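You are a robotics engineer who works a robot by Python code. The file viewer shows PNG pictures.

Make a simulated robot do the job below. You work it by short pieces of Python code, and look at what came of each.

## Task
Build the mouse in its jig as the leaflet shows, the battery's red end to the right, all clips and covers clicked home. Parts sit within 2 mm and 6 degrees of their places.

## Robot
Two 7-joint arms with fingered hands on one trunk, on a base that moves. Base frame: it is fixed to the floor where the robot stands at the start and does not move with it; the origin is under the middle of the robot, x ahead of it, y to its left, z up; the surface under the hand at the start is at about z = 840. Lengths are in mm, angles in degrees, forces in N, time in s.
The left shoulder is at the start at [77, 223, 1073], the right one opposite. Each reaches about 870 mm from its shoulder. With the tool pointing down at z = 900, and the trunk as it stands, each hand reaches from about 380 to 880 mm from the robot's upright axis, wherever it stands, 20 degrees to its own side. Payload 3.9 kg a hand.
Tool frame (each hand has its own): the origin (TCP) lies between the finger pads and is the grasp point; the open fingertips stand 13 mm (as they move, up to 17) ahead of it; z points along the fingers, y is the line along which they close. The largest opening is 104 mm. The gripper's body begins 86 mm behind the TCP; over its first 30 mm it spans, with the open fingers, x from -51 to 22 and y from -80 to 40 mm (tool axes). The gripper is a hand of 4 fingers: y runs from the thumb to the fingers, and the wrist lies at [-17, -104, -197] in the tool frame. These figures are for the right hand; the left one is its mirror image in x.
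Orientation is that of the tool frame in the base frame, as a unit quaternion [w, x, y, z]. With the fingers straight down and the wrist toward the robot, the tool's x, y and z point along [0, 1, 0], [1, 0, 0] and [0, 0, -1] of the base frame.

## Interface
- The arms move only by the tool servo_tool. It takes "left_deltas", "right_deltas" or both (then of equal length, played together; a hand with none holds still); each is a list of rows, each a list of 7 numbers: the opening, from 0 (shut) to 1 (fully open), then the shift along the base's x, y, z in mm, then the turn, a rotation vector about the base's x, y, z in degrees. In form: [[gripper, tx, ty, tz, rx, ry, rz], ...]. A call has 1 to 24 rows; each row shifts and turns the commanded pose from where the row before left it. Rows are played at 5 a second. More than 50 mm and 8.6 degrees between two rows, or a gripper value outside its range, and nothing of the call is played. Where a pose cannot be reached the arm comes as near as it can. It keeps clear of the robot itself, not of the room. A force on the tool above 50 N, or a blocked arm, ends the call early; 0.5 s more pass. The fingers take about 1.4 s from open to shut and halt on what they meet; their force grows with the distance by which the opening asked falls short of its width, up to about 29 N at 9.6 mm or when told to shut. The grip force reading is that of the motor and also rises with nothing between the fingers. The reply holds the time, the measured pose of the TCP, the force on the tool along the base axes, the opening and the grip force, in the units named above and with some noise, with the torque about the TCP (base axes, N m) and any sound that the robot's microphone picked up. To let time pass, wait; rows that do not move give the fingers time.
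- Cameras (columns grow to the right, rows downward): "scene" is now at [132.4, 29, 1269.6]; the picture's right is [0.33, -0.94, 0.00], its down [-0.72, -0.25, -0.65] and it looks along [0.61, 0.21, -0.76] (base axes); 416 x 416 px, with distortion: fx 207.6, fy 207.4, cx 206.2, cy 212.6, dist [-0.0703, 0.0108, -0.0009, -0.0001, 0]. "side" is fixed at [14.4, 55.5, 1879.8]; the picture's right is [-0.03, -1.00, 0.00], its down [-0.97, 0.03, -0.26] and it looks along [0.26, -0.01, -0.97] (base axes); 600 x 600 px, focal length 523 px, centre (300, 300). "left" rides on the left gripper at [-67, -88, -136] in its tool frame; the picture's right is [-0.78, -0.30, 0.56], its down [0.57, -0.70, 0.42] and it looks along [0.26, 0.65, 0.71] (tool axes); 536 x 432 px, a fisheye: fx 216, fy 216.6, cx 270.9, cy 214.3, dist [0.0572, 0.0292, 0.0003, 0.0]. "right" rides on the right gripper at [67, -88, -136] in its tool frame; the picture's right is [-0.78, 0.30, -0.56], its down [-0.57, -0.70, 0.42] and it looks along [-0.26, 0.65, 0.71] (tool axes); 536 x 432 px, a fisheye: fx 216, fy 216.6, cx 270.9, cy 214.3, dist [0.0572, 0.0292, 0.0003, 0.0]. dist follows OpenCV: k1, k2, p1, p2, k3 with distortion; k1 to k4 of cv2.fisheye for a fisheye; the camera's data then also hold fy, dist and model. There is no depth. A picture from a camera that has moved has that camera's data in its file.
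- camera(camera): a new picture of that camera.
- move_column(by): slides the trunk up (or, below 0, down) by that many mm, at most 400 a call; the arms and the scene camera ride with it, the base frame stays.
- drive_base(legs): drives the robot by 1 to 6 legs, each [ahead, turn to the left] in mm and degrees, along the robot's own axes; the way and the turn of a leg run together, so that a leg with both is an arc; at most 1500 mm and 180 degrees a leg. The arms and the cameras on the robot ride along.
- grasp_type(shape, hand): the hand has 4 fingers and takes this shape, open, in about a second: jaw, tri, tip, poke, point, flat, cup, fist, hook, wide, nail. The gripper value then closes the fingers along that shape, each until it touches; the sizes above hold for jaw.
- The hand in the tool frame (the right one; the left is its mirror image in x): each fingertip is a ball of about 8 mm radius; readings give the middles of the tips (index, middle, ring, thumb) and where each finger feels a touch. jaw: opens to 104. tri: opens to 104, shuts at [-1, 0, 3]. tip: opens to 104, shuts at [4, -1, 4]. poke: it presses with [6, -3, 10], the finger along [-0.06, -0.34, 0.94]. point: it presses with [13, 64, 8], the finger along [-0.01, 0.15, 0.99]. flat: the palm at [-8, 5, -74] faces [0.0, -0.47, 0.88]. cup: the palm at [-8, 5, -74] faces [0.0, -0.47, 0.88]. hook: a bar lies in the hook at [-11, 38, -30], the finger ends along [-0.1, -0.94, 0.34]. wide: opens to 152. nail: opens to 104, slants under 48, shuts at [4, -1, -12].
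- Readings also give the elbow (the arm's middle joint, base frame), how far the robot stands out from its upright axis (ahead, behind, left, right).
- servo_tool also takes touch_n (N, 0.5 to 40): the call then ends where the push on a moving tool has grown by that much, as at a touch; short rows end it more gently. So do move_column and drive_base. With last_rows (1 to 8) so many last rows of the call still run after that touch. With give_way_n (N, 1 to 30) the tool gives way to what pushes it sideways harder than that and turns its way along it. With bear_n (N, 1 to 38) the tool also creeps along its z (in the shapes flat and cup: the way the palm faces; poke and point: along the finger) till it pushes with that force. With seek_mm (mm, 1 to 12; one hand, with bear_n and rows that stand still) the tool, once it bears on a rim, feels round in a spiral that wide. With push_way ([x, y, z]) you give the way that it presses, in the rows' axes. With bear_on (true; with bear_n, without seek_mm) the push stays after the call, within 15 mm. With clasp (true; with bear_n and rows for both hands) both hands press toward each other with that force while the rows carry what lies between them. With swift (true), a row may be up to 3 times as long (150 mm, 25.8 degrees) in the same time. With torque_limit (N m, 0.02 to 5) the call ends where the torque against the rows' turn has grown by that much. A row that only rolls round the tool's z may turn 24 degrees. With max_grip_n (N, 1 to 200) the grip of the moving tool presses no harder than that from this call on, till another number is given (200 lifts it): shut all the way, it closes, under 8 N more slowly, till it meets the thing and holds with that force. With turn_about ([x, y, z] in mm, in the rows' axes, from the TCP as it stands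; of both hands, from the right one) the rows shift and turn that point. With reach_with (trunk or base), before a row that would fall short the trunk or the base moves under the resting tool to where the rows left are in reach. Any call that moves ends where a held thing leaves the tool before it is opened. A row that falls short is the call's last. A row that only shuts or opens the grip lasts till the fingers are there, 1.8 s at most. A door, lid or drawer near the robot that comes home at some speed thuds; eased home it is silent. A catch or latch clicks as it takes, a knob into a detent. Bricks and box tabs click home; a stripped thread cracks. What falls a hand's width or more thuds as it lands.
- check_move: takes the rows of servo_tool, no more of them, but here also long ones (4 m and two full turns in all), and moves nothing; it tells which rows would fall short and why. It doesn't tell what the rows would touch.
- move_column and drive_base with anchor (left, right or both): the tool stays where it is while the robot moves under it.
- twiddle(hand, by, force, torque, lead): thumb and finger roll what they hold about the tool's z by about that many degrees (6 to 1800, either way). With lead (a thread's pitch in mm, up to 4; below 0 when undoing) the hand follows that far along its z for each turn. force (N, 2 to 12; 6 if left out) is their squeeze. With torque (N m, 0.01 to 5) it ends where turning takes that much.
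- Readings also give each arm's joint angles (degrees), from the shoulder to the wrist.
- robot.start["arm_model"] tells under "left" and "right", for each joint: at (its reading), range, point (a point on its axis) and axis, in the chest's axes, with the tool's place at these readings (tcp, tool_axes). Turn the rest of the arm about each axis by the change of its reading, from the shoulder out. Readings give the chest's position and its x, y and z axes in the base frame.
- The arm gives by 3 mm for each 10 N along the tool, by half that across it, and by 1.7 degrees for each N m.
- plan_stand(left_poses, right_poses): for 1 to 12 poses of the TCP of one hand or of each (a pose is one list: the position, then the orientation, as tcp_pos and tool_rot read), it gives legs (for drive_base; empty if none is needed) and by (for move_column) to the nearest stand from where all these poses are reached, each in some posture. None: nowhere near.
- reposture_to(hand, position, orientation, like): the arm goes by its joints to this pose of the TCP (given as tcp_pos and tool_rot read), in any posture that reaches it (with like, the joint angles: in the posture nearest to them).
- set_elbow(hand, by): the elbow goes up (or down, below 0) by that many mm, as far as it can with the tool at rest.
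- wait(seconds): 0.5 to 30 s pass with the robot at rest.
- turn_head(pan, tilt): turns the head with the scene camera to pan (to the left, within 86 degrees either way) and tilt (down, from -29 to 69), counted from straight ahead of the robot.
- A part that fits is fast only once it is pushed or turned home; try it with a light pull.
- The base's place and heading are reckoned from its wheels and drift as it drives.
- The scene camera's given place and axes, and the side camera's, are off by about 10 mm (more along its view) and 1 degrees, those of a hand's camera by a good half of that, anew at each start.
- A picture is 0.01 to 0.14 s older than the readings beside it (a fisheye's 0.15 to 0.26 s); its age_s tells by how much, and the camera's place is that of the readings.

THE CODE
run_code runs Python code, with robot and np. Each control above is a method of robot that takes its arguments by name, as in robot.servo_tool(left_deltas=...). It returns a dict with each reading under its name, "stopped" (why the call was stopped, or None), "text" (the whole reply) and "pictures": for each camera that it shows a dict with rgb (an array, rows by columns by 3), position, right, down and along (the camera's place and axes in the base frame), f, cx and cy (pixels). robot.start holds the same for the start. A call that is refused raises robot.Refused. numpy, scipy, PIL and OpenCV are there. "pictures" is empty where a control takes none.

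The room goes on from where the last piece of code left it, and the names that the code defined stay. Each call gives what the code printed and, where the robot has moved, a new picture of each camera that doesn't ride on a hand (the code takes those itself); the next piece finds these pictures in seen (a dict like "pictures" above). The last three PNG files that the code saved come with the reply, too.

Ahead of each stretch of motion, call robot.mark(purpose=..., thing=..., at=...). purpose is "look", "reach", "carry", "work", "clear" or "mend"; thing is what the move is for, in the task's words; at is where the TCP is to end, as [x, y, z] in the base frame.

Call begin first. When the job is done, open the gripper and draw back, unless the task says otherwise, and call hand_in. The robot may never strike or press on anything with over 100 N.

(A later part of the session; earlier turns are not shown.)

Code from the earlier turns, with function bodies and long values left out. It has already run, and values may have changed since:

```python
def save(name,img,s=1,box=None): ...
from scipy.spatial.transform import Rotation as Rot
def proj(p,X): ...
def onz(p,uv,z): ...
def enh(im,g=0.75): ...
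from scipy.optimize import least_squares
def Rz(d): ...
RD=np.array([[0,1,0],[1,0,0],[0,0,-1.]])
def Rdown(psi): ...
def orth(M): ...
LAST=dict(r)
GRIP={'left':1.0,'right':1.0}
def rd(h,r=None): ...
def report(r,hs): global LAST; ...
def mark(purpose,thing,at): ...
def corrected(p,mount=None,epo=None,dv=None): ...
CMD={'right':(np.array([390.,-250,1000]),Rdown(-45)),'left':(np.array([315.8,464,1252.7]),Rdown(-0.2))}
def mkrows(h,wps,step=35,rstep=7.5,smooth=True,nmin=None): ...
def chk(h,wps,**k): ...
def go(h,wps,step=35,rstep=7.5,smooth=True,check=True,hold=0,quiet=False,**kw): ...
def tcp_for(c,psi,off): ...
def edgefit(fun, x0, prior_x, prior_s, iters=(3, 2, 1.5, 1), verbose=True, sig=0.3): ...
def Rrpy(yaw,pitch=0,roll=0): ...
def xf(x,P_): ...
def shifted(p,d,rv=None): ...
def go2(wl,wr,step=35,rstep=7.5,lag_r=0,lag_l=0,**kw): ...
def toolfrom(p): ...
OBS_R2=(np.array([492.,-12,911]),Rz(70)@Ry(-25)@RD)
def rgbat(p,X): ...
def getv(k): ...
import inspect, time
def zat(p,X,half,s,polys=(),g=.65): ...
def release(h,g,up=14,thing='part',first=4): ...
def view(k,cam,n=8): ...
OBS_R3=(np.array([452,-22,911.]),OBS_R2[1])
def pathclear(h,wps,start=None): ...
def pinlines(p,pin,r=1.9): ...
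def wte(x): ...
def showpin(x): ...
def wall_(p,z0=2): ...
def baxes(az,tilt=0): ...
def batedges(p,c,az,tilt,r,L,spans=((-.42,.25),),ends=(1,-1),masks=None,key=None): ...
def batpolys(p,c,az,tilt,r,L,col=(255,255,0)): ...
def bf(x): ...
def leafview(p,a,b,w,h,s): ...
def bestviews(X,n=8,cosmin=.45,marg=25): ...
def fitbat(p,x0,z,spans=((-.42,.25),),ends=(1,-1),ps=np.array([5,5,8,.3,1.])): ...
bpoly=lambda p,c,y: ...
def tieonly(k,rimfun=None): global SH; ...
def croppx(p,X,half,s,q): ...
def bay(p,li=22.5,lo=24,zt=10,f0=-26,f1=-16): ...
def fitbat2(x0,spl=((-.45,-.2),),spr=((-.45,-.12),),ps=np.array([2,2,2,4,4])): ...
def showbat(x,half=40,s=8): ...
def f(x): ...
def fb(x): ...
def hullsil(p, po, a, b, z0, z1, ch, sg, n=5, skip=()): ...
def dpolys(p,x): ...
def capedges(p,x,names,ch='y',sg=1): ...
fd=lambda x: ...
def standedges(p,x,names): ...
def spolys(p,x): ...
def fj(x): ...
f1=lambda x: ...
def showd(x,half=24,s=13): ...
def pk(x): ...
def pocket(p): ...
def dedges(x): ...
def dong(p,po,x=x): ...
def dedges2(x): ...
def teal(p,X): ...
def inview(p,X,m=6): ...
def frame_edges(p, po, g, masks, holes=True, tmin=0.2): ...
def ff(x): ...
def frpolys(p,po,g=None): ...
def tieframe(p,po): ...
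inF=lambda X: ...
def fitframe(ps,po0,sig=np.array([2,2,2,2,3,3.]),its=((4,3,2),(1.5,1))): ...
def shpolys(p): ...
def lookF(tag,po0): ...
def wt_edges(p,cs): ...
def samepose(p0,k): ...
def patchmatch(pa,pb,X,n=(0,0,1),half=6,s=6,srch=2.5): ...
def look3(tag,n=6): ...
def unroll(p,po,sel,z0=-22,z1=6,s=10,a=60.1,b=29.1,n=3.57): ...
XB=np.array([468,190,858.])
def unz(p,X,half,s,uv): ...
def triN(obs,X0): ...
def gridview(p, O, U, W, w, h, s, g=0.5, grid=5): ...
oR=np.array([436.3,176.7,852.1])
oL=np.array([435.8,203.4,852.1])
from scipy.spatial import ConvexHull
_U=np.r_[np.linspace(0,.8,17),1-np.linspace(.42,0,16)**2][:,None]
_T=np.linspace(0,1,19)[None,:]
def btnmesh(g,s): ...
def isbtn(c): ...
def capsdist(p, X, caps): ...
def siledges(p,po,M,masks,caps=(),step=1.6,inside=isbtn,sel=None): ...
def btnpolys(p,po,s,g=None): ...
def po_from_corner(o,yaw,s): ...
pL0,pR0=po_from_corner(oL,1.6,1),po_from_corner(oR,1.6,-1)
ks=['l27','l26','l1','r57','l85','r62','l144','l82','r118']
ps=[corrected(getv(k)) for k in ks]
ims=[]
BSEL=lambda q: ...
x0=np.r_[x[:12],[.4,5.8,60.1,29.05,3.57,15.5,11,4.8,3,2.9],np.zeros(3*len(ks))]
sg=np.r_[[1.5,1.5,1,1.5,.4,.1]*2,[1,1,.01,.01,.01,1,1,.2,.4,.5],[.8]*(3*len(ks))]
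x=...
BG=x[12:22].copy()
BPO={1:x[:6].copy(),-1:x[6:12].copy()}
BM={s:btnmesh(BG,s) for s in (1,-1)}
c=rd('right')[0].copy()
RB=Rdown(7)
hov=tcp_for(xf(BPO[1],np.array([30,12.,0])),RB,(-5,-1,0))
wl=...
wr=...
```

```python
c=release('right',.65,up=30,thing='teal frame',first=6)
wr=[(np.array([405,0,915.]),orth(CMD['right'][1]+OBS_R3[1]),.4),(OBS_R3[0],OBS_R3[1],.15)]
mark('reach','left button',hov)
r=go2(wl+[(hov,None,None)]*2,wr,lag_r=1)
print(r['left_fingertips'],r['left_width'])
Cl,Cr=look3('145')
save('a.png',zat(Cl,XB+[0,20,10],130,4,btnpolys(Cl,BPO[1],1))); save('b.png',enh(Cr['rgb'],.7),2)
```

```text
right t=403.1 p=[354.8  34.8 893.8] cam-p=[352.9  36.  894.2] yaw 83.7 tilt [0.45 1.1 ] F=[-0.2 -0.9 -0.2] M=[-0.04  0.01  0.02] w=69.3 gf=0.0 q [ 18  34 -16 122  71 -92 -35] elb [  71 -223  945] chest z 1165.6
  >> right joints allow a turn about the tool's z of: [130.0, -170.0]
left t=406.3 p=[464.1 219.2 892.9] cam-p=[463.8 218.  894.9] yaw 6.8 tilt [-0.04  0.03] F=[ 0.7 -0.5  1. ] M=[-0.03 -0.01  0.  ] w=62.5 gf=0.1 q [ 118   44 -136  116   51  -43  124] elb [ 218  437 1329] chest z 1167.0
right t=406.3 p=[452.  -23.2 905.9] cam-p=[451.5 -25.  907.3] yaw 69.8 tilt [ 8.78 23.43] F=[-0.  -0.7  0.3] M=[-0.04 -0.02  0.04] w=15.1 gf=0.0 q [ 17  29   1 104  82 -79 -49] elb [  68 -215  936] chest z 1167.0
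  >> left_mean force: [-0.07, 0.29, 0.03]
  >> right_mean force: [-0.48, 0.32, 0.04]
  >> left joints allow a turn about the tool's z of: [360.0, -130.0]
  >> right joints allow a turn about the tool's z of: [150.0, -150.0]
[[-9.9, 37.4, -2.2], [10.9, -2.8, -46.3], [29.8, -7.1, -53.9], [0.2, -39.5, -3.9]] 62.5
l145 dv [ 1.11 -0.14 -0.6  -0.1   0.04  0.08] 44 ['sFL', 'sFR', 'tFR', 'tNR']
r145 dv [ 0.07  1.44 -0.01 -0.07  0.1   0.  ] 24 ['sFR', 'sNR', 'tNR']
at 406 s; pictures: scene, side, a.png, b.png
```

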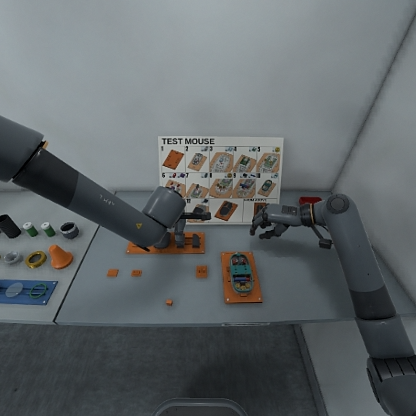

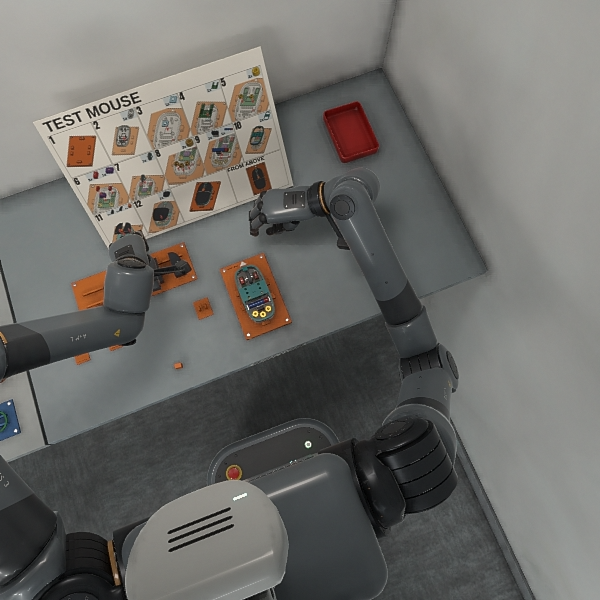

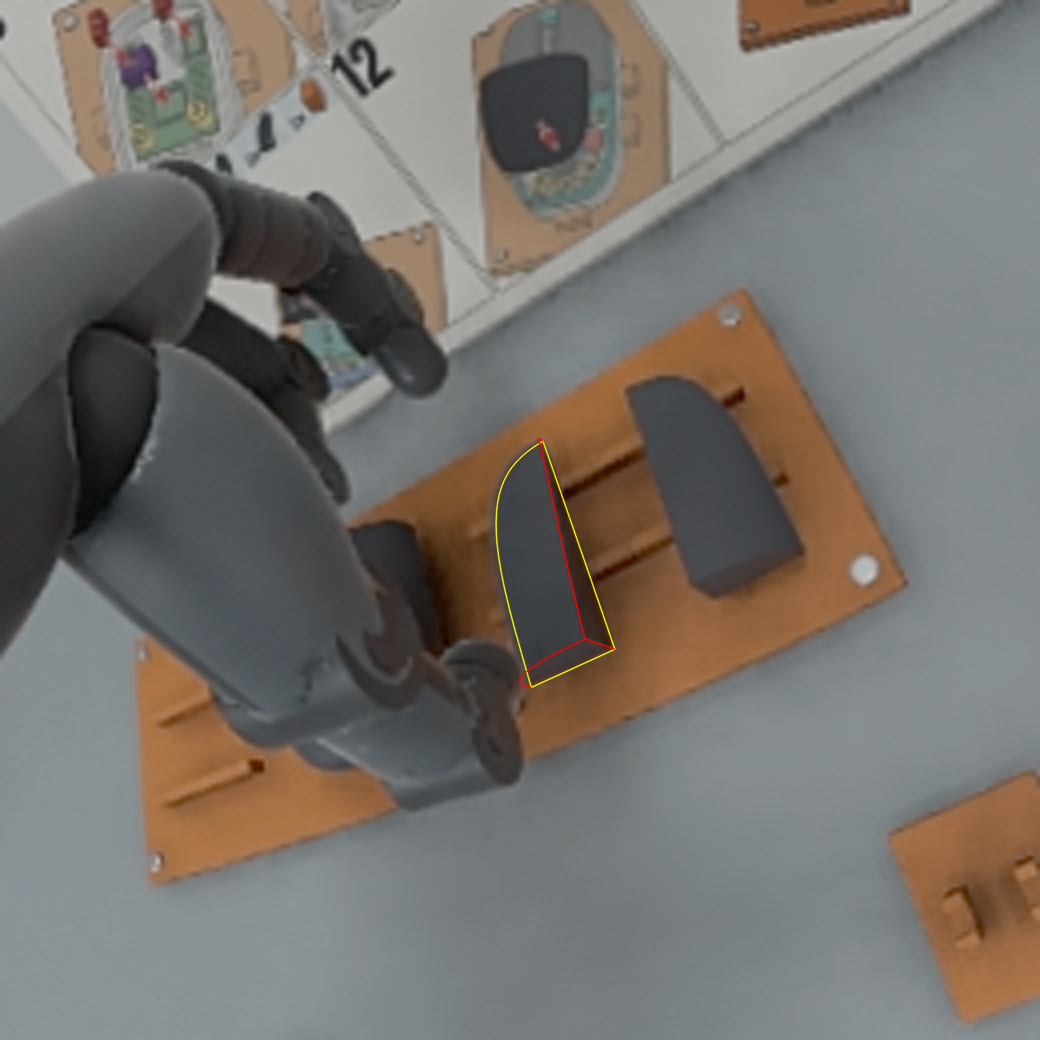

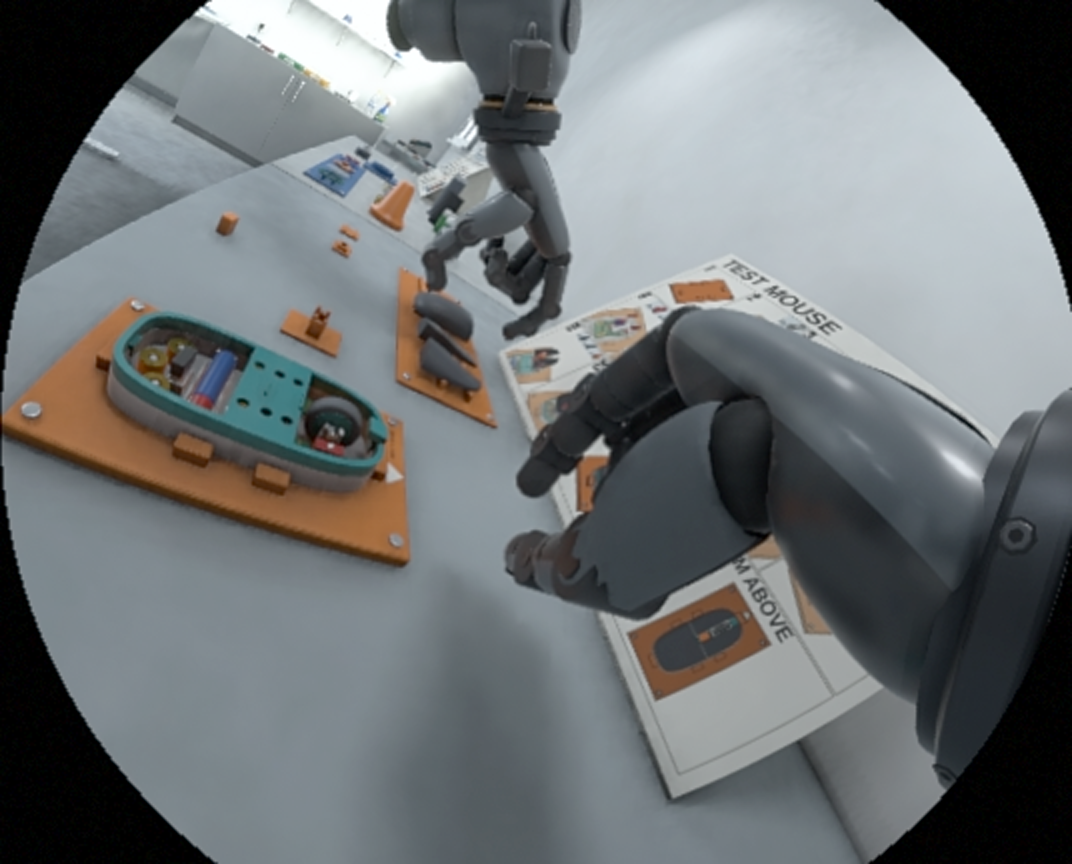

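```python
h='left'
def fitbtn(ps,po0,s,caps=(),sig=np.array([2,2,2,2,2,2.]),its=((3,2),(1.5,1)),M=None,sel=BSEL):
    po=po0.copy(); M=BM[s] if M is None else M
    for it in its:
        ms=[{} for p in ps]; po=edgefit(lambda x:sum([siledges(p,x,M,m,caps,sel=sel) for p,m in zip(ps,ms)],[]),po,po0,sig,iters=it,verbose=it[-1]==1)
    return po
def handcaps(h,tp,tR,r=None):
    t=np.array((LAST if r is None else r)[h+'_fingertips']); i,th=t[0],t[3]; W=lambda q:tp+tR@np.array(q,float); sx=1 if h=='right' else -1
    return [(W(i),W(i+[sx*2,20,-18]),10),(W(i+[sx*2,20,-18]),W([sx*12,40,-60]),11),(W(th),W(th+[0,-10,-18]),12),(W(th+[0,-10,-18]),W([0,-45,-60]),17)]
def pinchpose(Xi,Xt,ti,tt,roll=0):
    # tool pose that puts the line of the two tips (tool frame) on the line Xt->Xi, index height as given
    d=Xi-Xt; d/=np.linalg.norm(d); e=np.array(ti,float)-tt; e/=np.linalg.norm(e)
    mk=lambda a:Rz(a[0])@Rot.from_euler('yx',[a[1],roll],degrees=True).as_matrix()@RD
    a=least_squares(lambda a:mk(a)@e-d,[np.degrees(np.arctan2(d[1],d[0])),0]).x; R=mk(a)
    return (Xi+Xt)/2-R@((np.array(ti,float)+tt)/2),R,a
tp,tR=toolfrom(Cl)
pb=fitbtn([Cl],BPO[1],1,handcaps(h,tp,tR),sig=np.array([2,2,.3,.5,.2,.1])); print(np.round(pb-BPO[1],2))
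pb2=fitbtn([Cl],BPO[-1],-1,handcaps(h,tp,tR),sig=np.array([2,2,.3,.5,.2,.1])); print(np.round(pb2-BPO[-1],2))
def btnpinch(pb,s,h,zi=2.4,zt=8.0,ln=9.0,lr=12.3):
    sx=1 if h=='right' else -1
    Xi=xf(pb,np.array([59.7+6,s*(ln+.6),zi])); Xt=xf(pb,np.array([.3-6,s*lr,zt]))
    return pinchpose(Xi,Xt,np.array([sx*10.,35,4.]),np.array([sx*.4,-36.3,2.9]))
Tg,Rg,a=btnpinch(pb,1,h); print(Tg,a,tp,CMD[h][0])
mark('reach','left button',Tg)
r=robot.grasp_type(shape='tip',hand='left'); GRIP[h]=1.0; report(r,[h])
d=Tg-tp; tgt=CMD[h][0]+d*[.8,.8,1]+[0,0,0]
r=go(h,[(tgt+[0,0,22],Rg,.66,10),(tgt+[0,0,7],Rg,.635,6)],smooth=False,hold=3); print(r['left_fingertips'])
Cl=view('l146','left'); tp,tR=toolfrom(Cl); caps=handcaps(h,tp,tR)
pb=fitbtn([Cl],BPO[1],1,caps,sig=np.array([2,2,.3,.5,.2,.1]))
def inpo(po,X): return (np.asarray(X)-po[:3])@Rrpy(*po[3:6])
def tipsin(po,h,tp,tR,r=None): t=np.array((LAST if r is None else r)[h+'_fingertips'])[[0,3]]; return np.round(inpo(po,tp+t@tR.T),1)
print(tipsin(pb,h,tp,tR))
def tippolys(p,h,tp,tR,R_=7.5):
    out=[]; t=np.radians(np.arange(0,361,15))
    for q in np.array(LAST[h+'_fingertips'])[[0,3]]:
        X=tp+tR@q; w=X-p['position']; w/=np.linalg.norm(w); e1=np.cross(w,[0,0,1.]); e1/=np.linalg.norm(e1); e2=np.cross(w,e1); out.append((proj(p,X+R_*(np.cos(t)[:,None]*e1+np.sin(t)[:,None]*e2)),(0,255,255)))
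    return out
save('a.png',zat(Cl,xf(pb,np.array([30,14,5.])),80,6,btnpolys(Cl,pb,1)+tippolys(Cl,h,tp,tR),g=.55))
Cr=view('r146','right'); save('b.png',zat(Cr,xf(pb,np.array([30,14,5.])),40,12,btnpolys(Cr,pb,1)+tippolys(Cr,h,tp,tR),g=.6))
```

```text
x [436.04 197.96 851.27   1.42  -0.84   0.05] 
sd [0.18 0.2  0.28 0.26 0.18 0.1 ]
edges [(63, 63, 0.12)]
[ 0.24  0.17  0.02  0.06 -0.02  0.01]
x [436.24 182.95 851.     1.19  -0.99  -0.16] 
sd [0.16 0.12 0.27 0.23 0.18 0.1 ]
edges [(74, 74, 0.1)]
[ 0.04 -0.04 -0.09  0.13  0.02  0.01]
[465.85924762 214.90584438 860.32913273] [6.94060298 2.79252602] [464.71705196 217.73316723 894.08252688] [465.88523402 215.58142356 893.        ]
left t=407.2 p=[464.4 219.  892.6] cam-p=[464.1 217.8 894.6] yaw 6.7 tilt [-0.04  0.02] F=[ 0.2 -0.1 -0.6] M=[ 0.04 -0.01 -0.03] w=96.4 gf=0.1 q [ 118   44 -136  116   50  -43  124] elb [ 218  437 1329] chest z 1166.9
left t=409.5 p=[464.4 215.3 865. ] cam-p=[465.3 214.4 865.3] yaw 6.7 tilt [-2.53 -0.06] F=[-0.2 -0.2 -0.1] M=[0.   0.01 0.  ] w=67.6 gf=0.0 q [ 107   46 -126  113   50  -48  117] elb [ 230  461 1285] chest z 1166.8
  >> left_mean force: [-0.23, 0.04, 0.01]
  >> right_mean force: [0.38, -0.2, 0.04]
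  >> left joints allow a turn about the tool's z of: [170.0, -130.0]
   cmd [466.8 213.3 866.2] out [386.0, 428.0]
[[-10.3, 40.1, 5.0], [10.9, -2.8, -46.3], [29.8, -7.1, -53.9], [-0.3, -41.5, 3.4]]
l146 dv [-0.58  0.6   0.67  0.02  0.   -0.01] 38 ['sFL', 'tFR', 'tNR']
x [436.51 197.83 851.26   1.53  -0.85   0.05] 
sd [0.38 0.26 0.29 0.29 0.2  0.1 ]
edges [(41, 41, 0.11)]
[[ 69.4   9.7   6.9]
 [-12.5  12.4  13.4]]
r146 dv [ 0.06  1.43 -0.01 -0.08  0.08  0.02] 24 ['sFR', 'sNR', 'tNR']
at 410 s; pictures: scene, side, a.png, b.png
```

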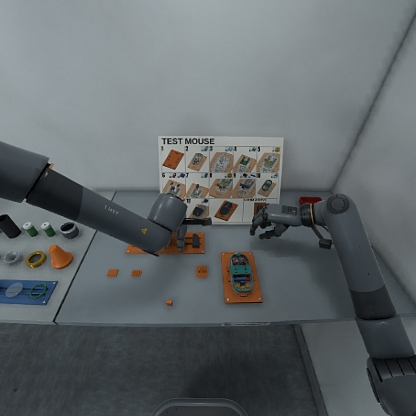

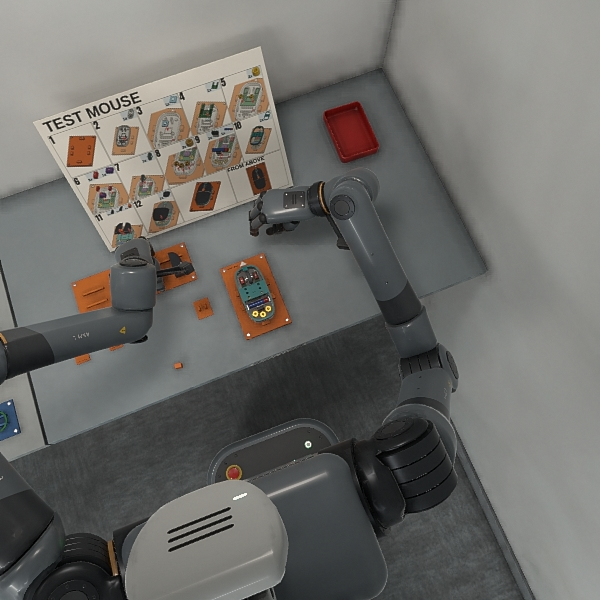

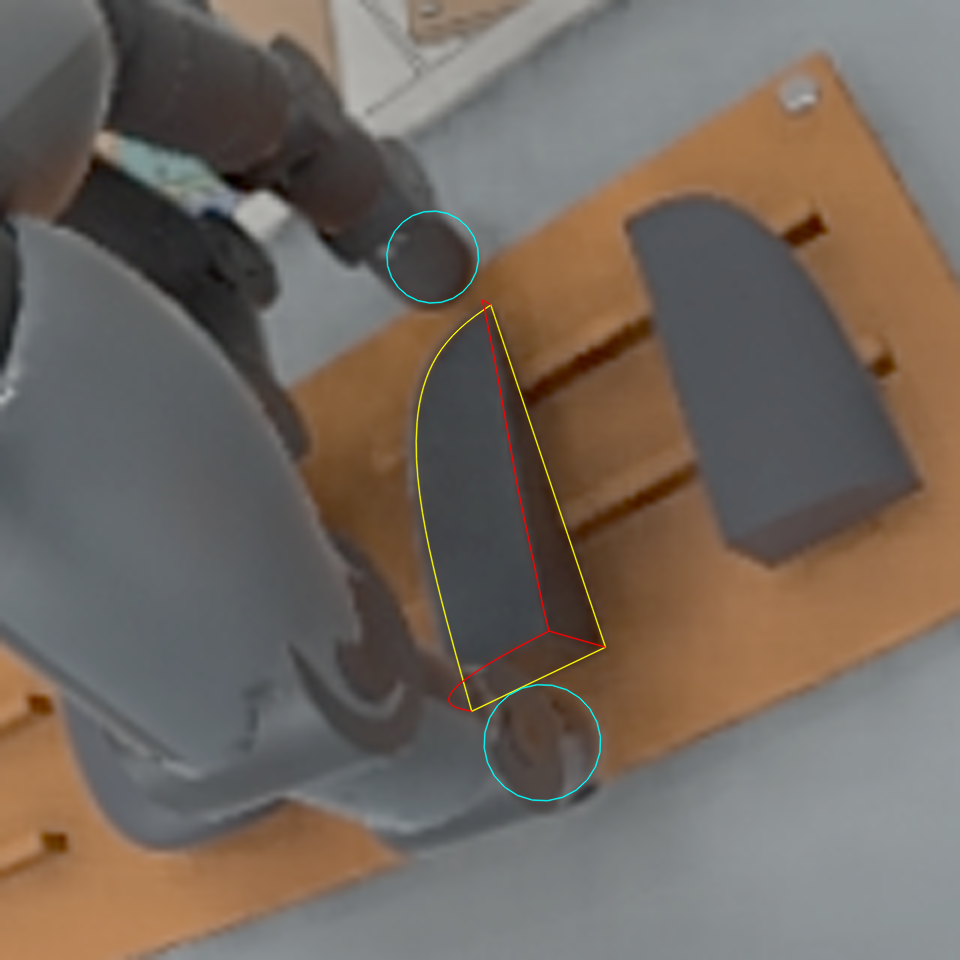

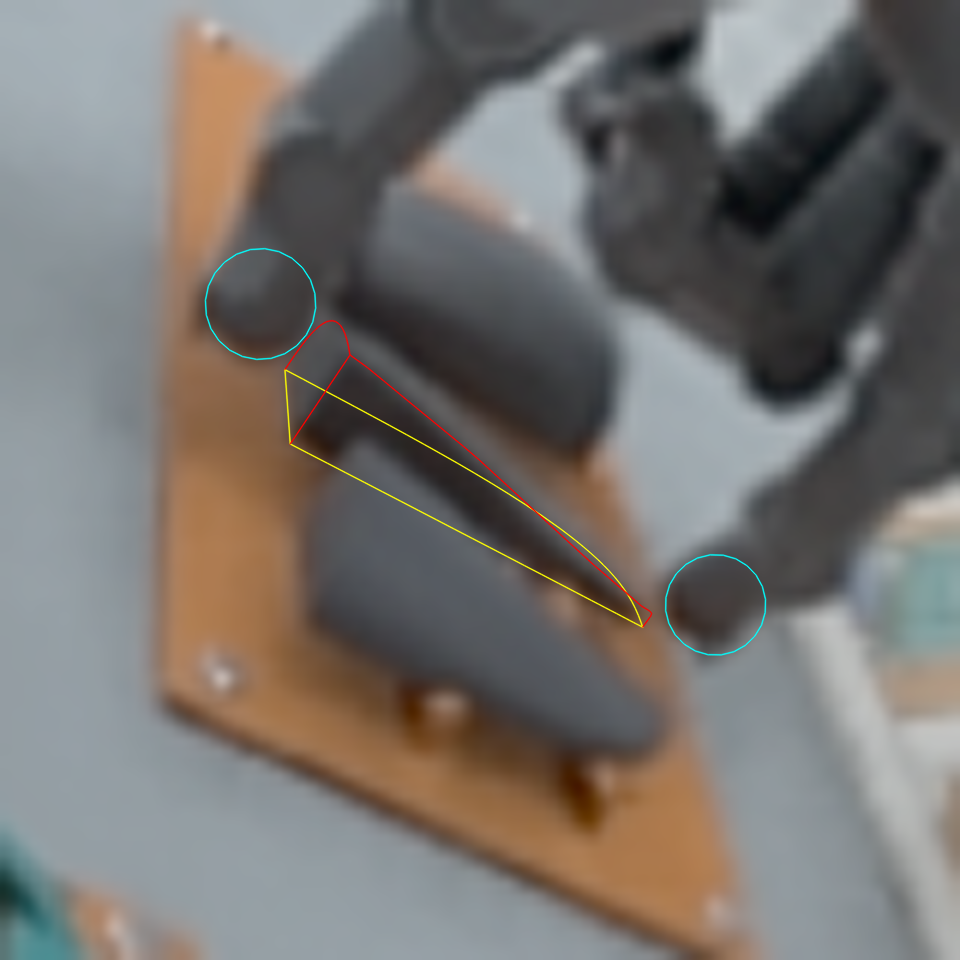

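```python
print('plate corners',onz(Cl,unz(Cl,xf(pb,np.array([30,14,5.])),80,6,(822,52)),846))
tgt=CMD[h][0]+Rz(pb[3])@np.array([1.3,-0.1,0])
mark('reach','left button',tgt-[0,0,4.5])
r=go(h,[(tgt-[0,0,1],None,.6,2),(tgt-[0,0,9],None,.6,1.25)],smooth=False,touch_n=2.5); CMD[h]=(np.r_[tgt[:2],rd(h)[0][2]],Rg)
print(r['left_fingertips']); time.sleep(.3)
def checkbtn(tag,pb,s,h='left',sig=np.array([2,2,.3,.5,.2,.1])):
    Cl,Cr=look3(tag); own,oth=(Cl,Cr) if h=='left' else (Cr,Cl); tp,tR=toolfrom(own); caps=handcaps(h,tp,tR)
    pb=fitbtn([own],pb,s,caps,sig=sig); print('tips in button',tipsin(pb,h,tp,tR).tolist()); X=xf(pb,np.array([30,s*14,5.]))
    save('a.png',zat(own,X,80,6,btnpolys(own,pb,s)+tippolys(own,h,tp,tR),g=.55)); save('b.png',zat(oth,X,40,12,btnpolys(oth,pb,s)+tippolys(oth,h,tp,tR),g=.6))
    return Cl,Cr,pb,tp,tR
Cl,Cr,pb,tp,tR=checkbtn('147',pb,1)
```

```text
plate corners [509.79115473 139.805997   846.        ]
left t=411.9 p=[465.7 216.  859.2] cam-p=[465.3 214.7 859. ] yaw 6.7 tilt [-2.42 -0.11] F=[-0.5  0.8  1. ] M=[ 0.04 -0.04 -0.01] w=64.0 gf=0.1 q [ 106   46 -126  112   50  -48  117] elb [ 236  458 1279] chest z 1166.8
  >> left_touch: [[-14.9, 39.6, 12.6], -, -, -]
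  >> left joints allow a turn about the tool's z of: [170.0, -110.0]
  >> stopped in row 8 (left hand): the force on the tool changed by as much as was asked; the commanded pose now lies on the row's line, as far along as the tool got
  STOPPED: stopped in row 8 (left hand): the force on the tool changed by as much as was asked; the commanded pose now lies on the row's line, as far along as the tool got
   cmd [465.7 216.  859.2] out [385.0, 428.0]
[[-10.8, 37.7, 3.7], [10.9, -2.8, -46.3], [29.8, -7.1, -53.9], [0.2, -40.1, 3.7]]
l147 dv [ 1.12  0.13  0.37  0.02 -0.01 -0.02] 36 ['sFL', 'tNR']
r147 dv [ 0.2   1.41 -0.23 -0.09  0.1   0.02] 23 ['sFR', 'sNR', 'tNR']
x [437.07 197.69 851.26   1.69  -0.87   0.05] 
sd [0.41 0.34 0.29 0.37 0.2  0.1 ]
edges [(33, 33, 0.1)]
tips in button [[68.3, 8.8, 1.8], [-10.1, 13.0, 6.3]]
at 412 s; pictures: scene, side, a.png, b.png
```

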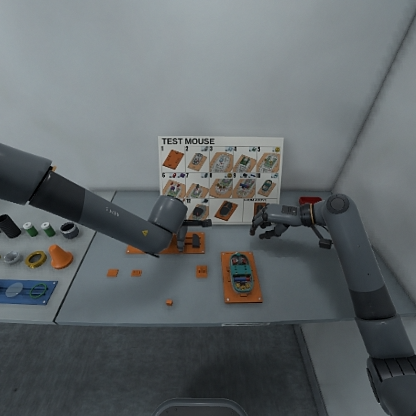

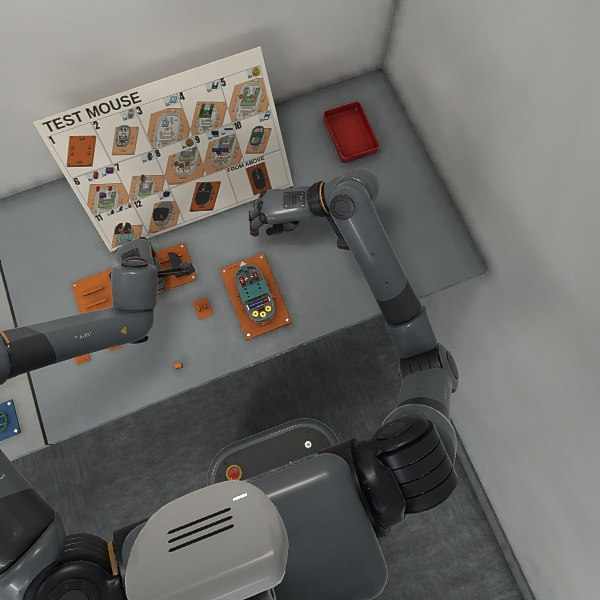

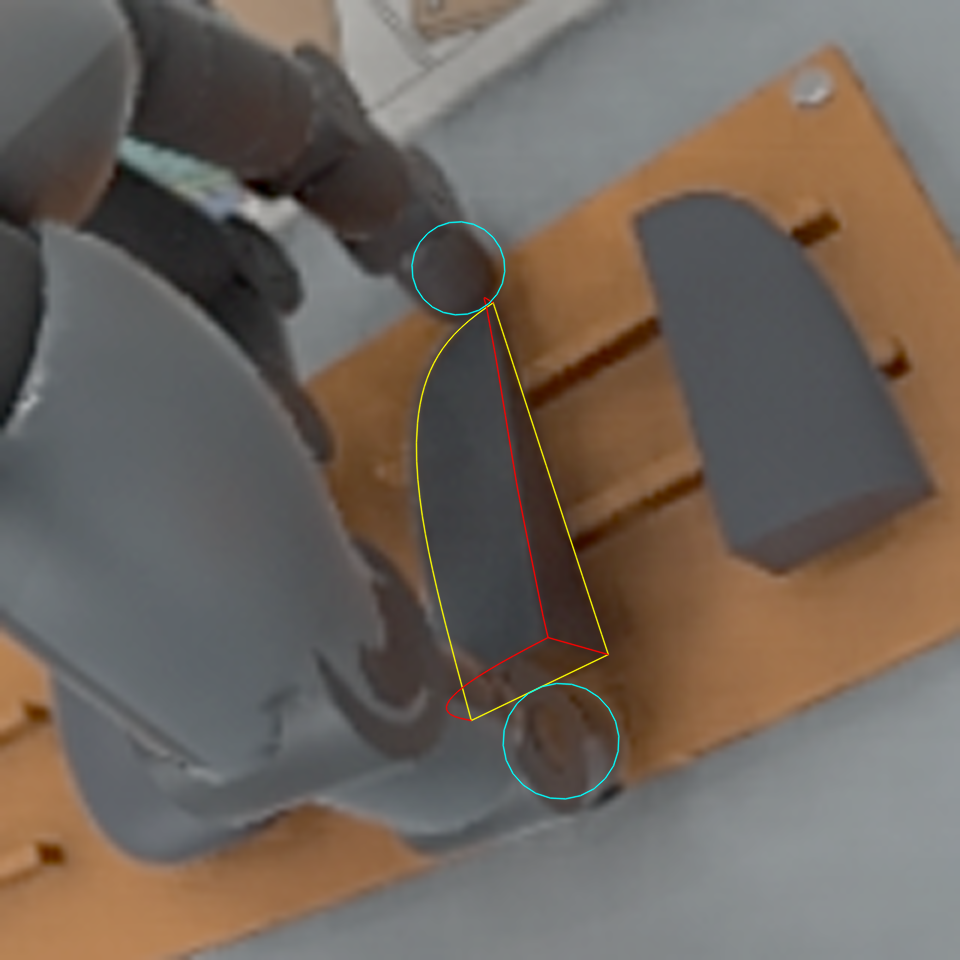

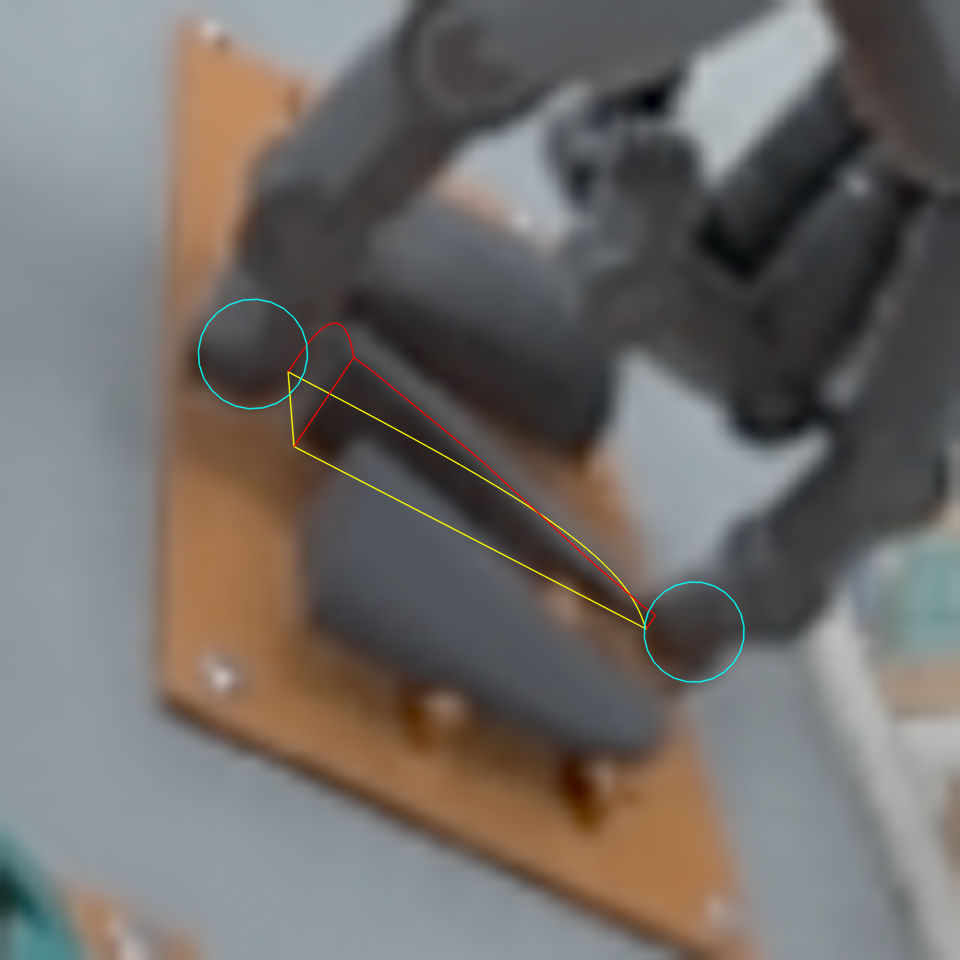

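```python
def rotabout(h,dR,toolpt,d=(0,0,0)):
    c,R=CMD[h]; a=R@np.array(toolpt,float); return c+a-dR@a+d, dR@R
Ry=lambda a:Rot.from_euler('y',a,degrees=True).as_matrix(); Rx=lambda a:Rot.from_euler('x',a,degrees=True).as_matrix()
p1,R1=rotabout(h,Ry(2),(-10.8,37.7,3.7),(0.3,0,0.2))
rows,end,_=mkrows(h,[(p1,R1,None)],smooth=False); rows+=[[0,0,0,0,0,0,0]]*3
mark('reach','left button',p1)
r=robot.servo_tool(left_deltas=rows,max_grip_n=5); GRIP[h]=0; CMD[h]=end; report(r,[h]); print(r['left_fingertips'])
Cl,Cr,pb,tp,tR=checkbtn('148',pb,1,sig=np.array([2,2,.5,2,.7,1.5]))
print(np.round(inpo(pb,tp+np.array([t for t in r['left_touch'] if t is not None and len(t)==3])@tR.T),1) if 'left_touch' in r else None)
```

```text
left t=413.4 p=[465.1 216.1 860.1] cam-p=[466.5 215.8 861.2] yaw 6.7 tilt [-4.71 -0.06] F=[-0.  -0.4  0.8] M=[ 0.01  0.01 -0.01] w=55.7 gf=4.8 q [ 106   46 -126  111   54  -47  114] elb [ 230  458 1280] chest z 1166.8
  >> left_mean force: [0.24, -0.25, 0.2]
  >> left_touch: [[-11.0, 26.6, 6.3], -, -, [0.4, -31.5, 2.9]]
  >> right_mean force: [-0.35, 0.21, -0.06]
  >> left joints allow a turn about the tool's z of: [60.0, -130.0]
[[-9.9, 33.1, 4.1], [10.6, -2.7, -51.7], [30.4, -7.6, -60.7], [1.2, -37.8, 3.4]]
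l148 dv [ 0.39 -0.22 -0.03 -0.07 -0.01 -0.02] 36 ['sFL', 'tFR', 'tNR']
r148 dv [ 0.12  1.45 -0.04 -0.08  0.09  0.02] 23 ['sFR', 'sNR', 'tNR']
x [435.82 198.2  851.25   1.    -0.71   0.2 ] 
sd [0.75 0.53 0.49 0.63 0.67 1.12]
edges [(31, 31, 0.11)]
tips in button [[64.9, 10.0, 2.2], [-6.4, 14.1, 9.6]]
[[58.3  8.3  0.6]
 [-0.  14.   9.5]]
at 413 s; pictures: scene, side, a.png, b.png
```

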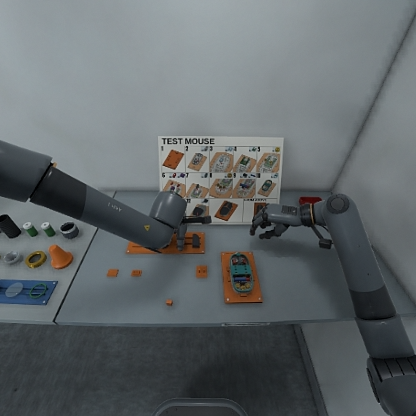

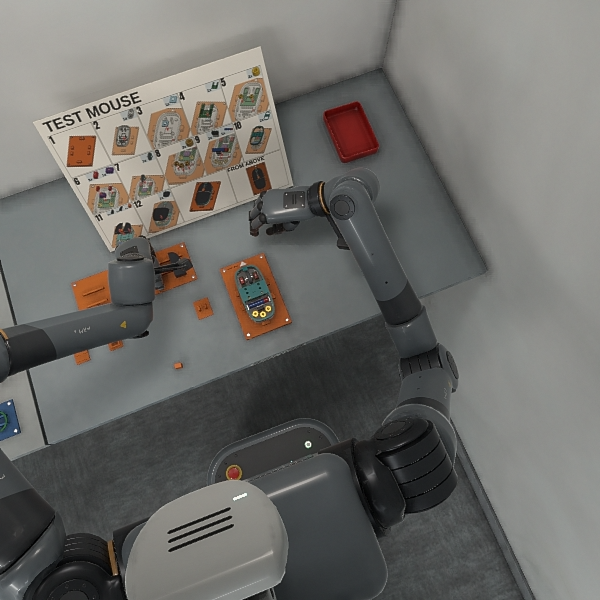

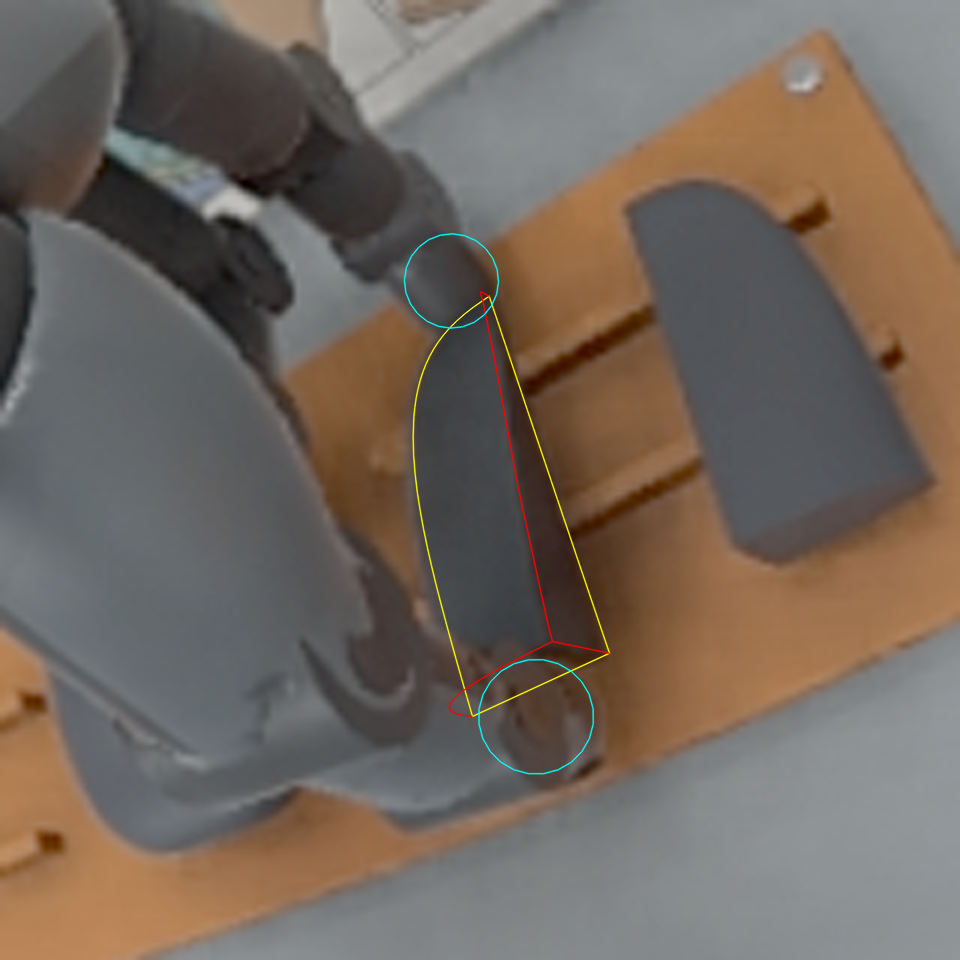

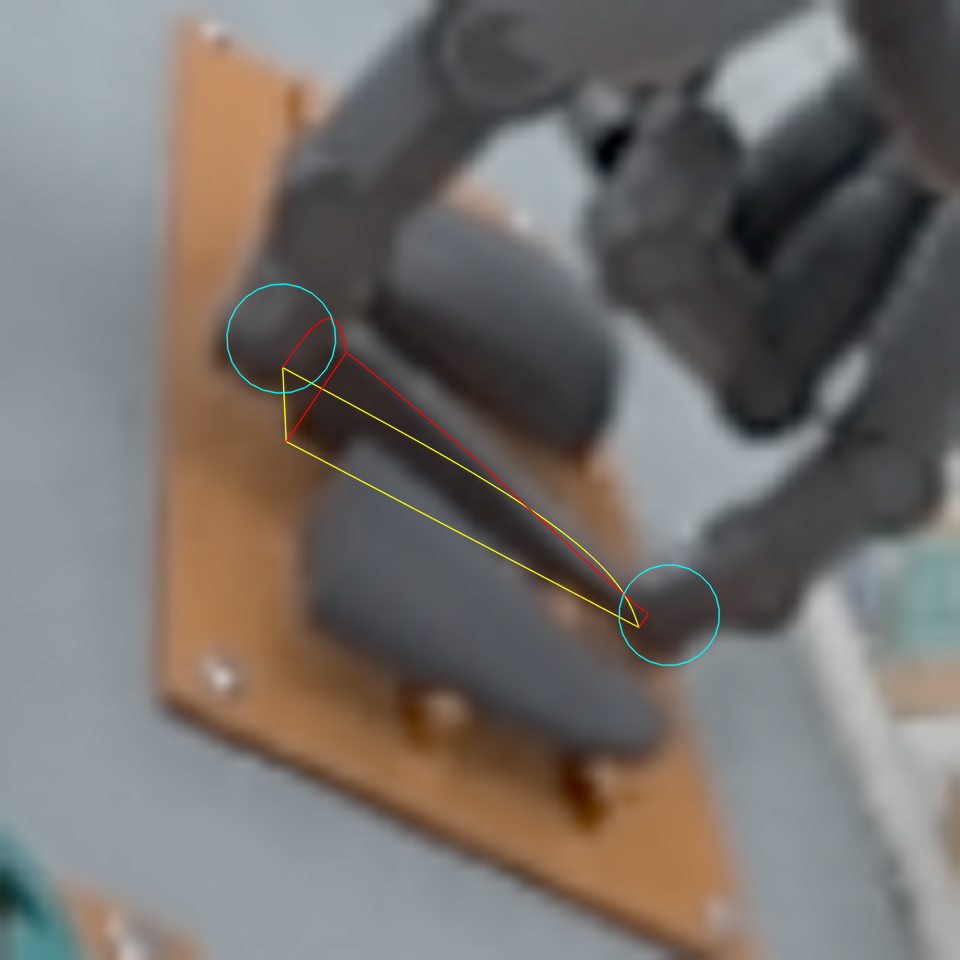

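```python
rel0=(tR.T@(pb[:3]-tp),tR.T@Rrpy(*pb[3:6]))
def po_from(rel,tp,tR):
    e=Rot.from_matrix(tR@rel[1]).as_euler('ZYX',degrees=True); po=np.r_[tp+tR@rel[0],e]; assert np.allclose(Rrpy(*e),tR@rel[1],atol=1e-6); return po
mark('carry','left button',CMD[h][0]+[0,0,7])
r=go(h,[(CMD[h][0]+[0,0,7],None,None,2.5)],smooth=False,hold=3); print(r['left_fingertips'])
Cl,Cr=look3('149'); tp,tR=toolfrom(Cl); caps=handcaps(h,tp,tR); p0=po_from(rel0,tp,tR)
pb=fitbtn([Cl,Cr],p0,1,caps,sig=np.array([1,1,2,2,3,4.])); print(np.round(pb-p0,2),tipsin(pb,h,tp,tR).tolist()); X=xf(pb,np.array([30,14,5.]))
save('a.png',zat(Cl,X,80,6,btnpolys(Cl,p0,1),g=.55)); save('b.png',zat(Cr,X,40,12,btnpolys(Cr,p0,1),g=.6))
save('c.png',np.hstack([zat(corrected(getv(k)),xf(po_from(rel0,*toolfrom(corrected(getv(k)))),np.array([30,14,5.])),70,6,g=.5) for k in ('l148','l149')]))
```

```text
left t=414.9 p=[468.  216.2 867.6] cam-p=[468.7 216.1 867.7] yaw 6.8 tilt [-4.77 -0.18] F=[-0.4 -0.1  0. ] M=[ 0.04  0.04 -0.01] w=55.8 gf=5.0 q [ 107   46 -125  112   55  -48  113] elb [ 230  458 1283] chest z 1166.8
  >> left_mean force: [-0.26, 0.12, -0.1]
  >> left_touch: [[-9.9, 26.9, 5.1], -, -, [0.4, -30.2, 3.1]]
  >> right_mean force: [-0.14, -0.39, -0.11]
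  >> left joints allow a turn about the tool's z of: [160.0, -130.0]
   cmd [468.6 213.3 867.7] out [384.0, 428.0]
[[-9.9, 33.1, 4.1], [10.8, -2.3, -55.0], [30.2, -6.6, -61.8], [1.2, -37.8, 3.4]]
l149 dv [-1.46 -0.82  0.13  0.05 -0.   -0.1 ] 35 ['sFL', 'tFR', 'tNR']
r149 dv [ 0.15  1.45 -0.07 -0.08  0.09  0.02] 23 ['sFR', 'sNR', 'tNR']
x [436.62 198.05 859.31   0.57   0.52  -0.52] 
sd [0.56 0.28 0.39 0.46 0.63 1.08]
edges [(38, 38, 0.1), (23, 23, 0.11), (1, 3, 1.11), (13, 15, 0.14)]
[ 0.31 -0.05  1.23 -0.44  1.17 -0.72] [[64.4, 10.6, 2.4], [-7.0, 14.0, 8.4]]
at 415 s; pictures: scene, side, a.png, b.png, c.png
```

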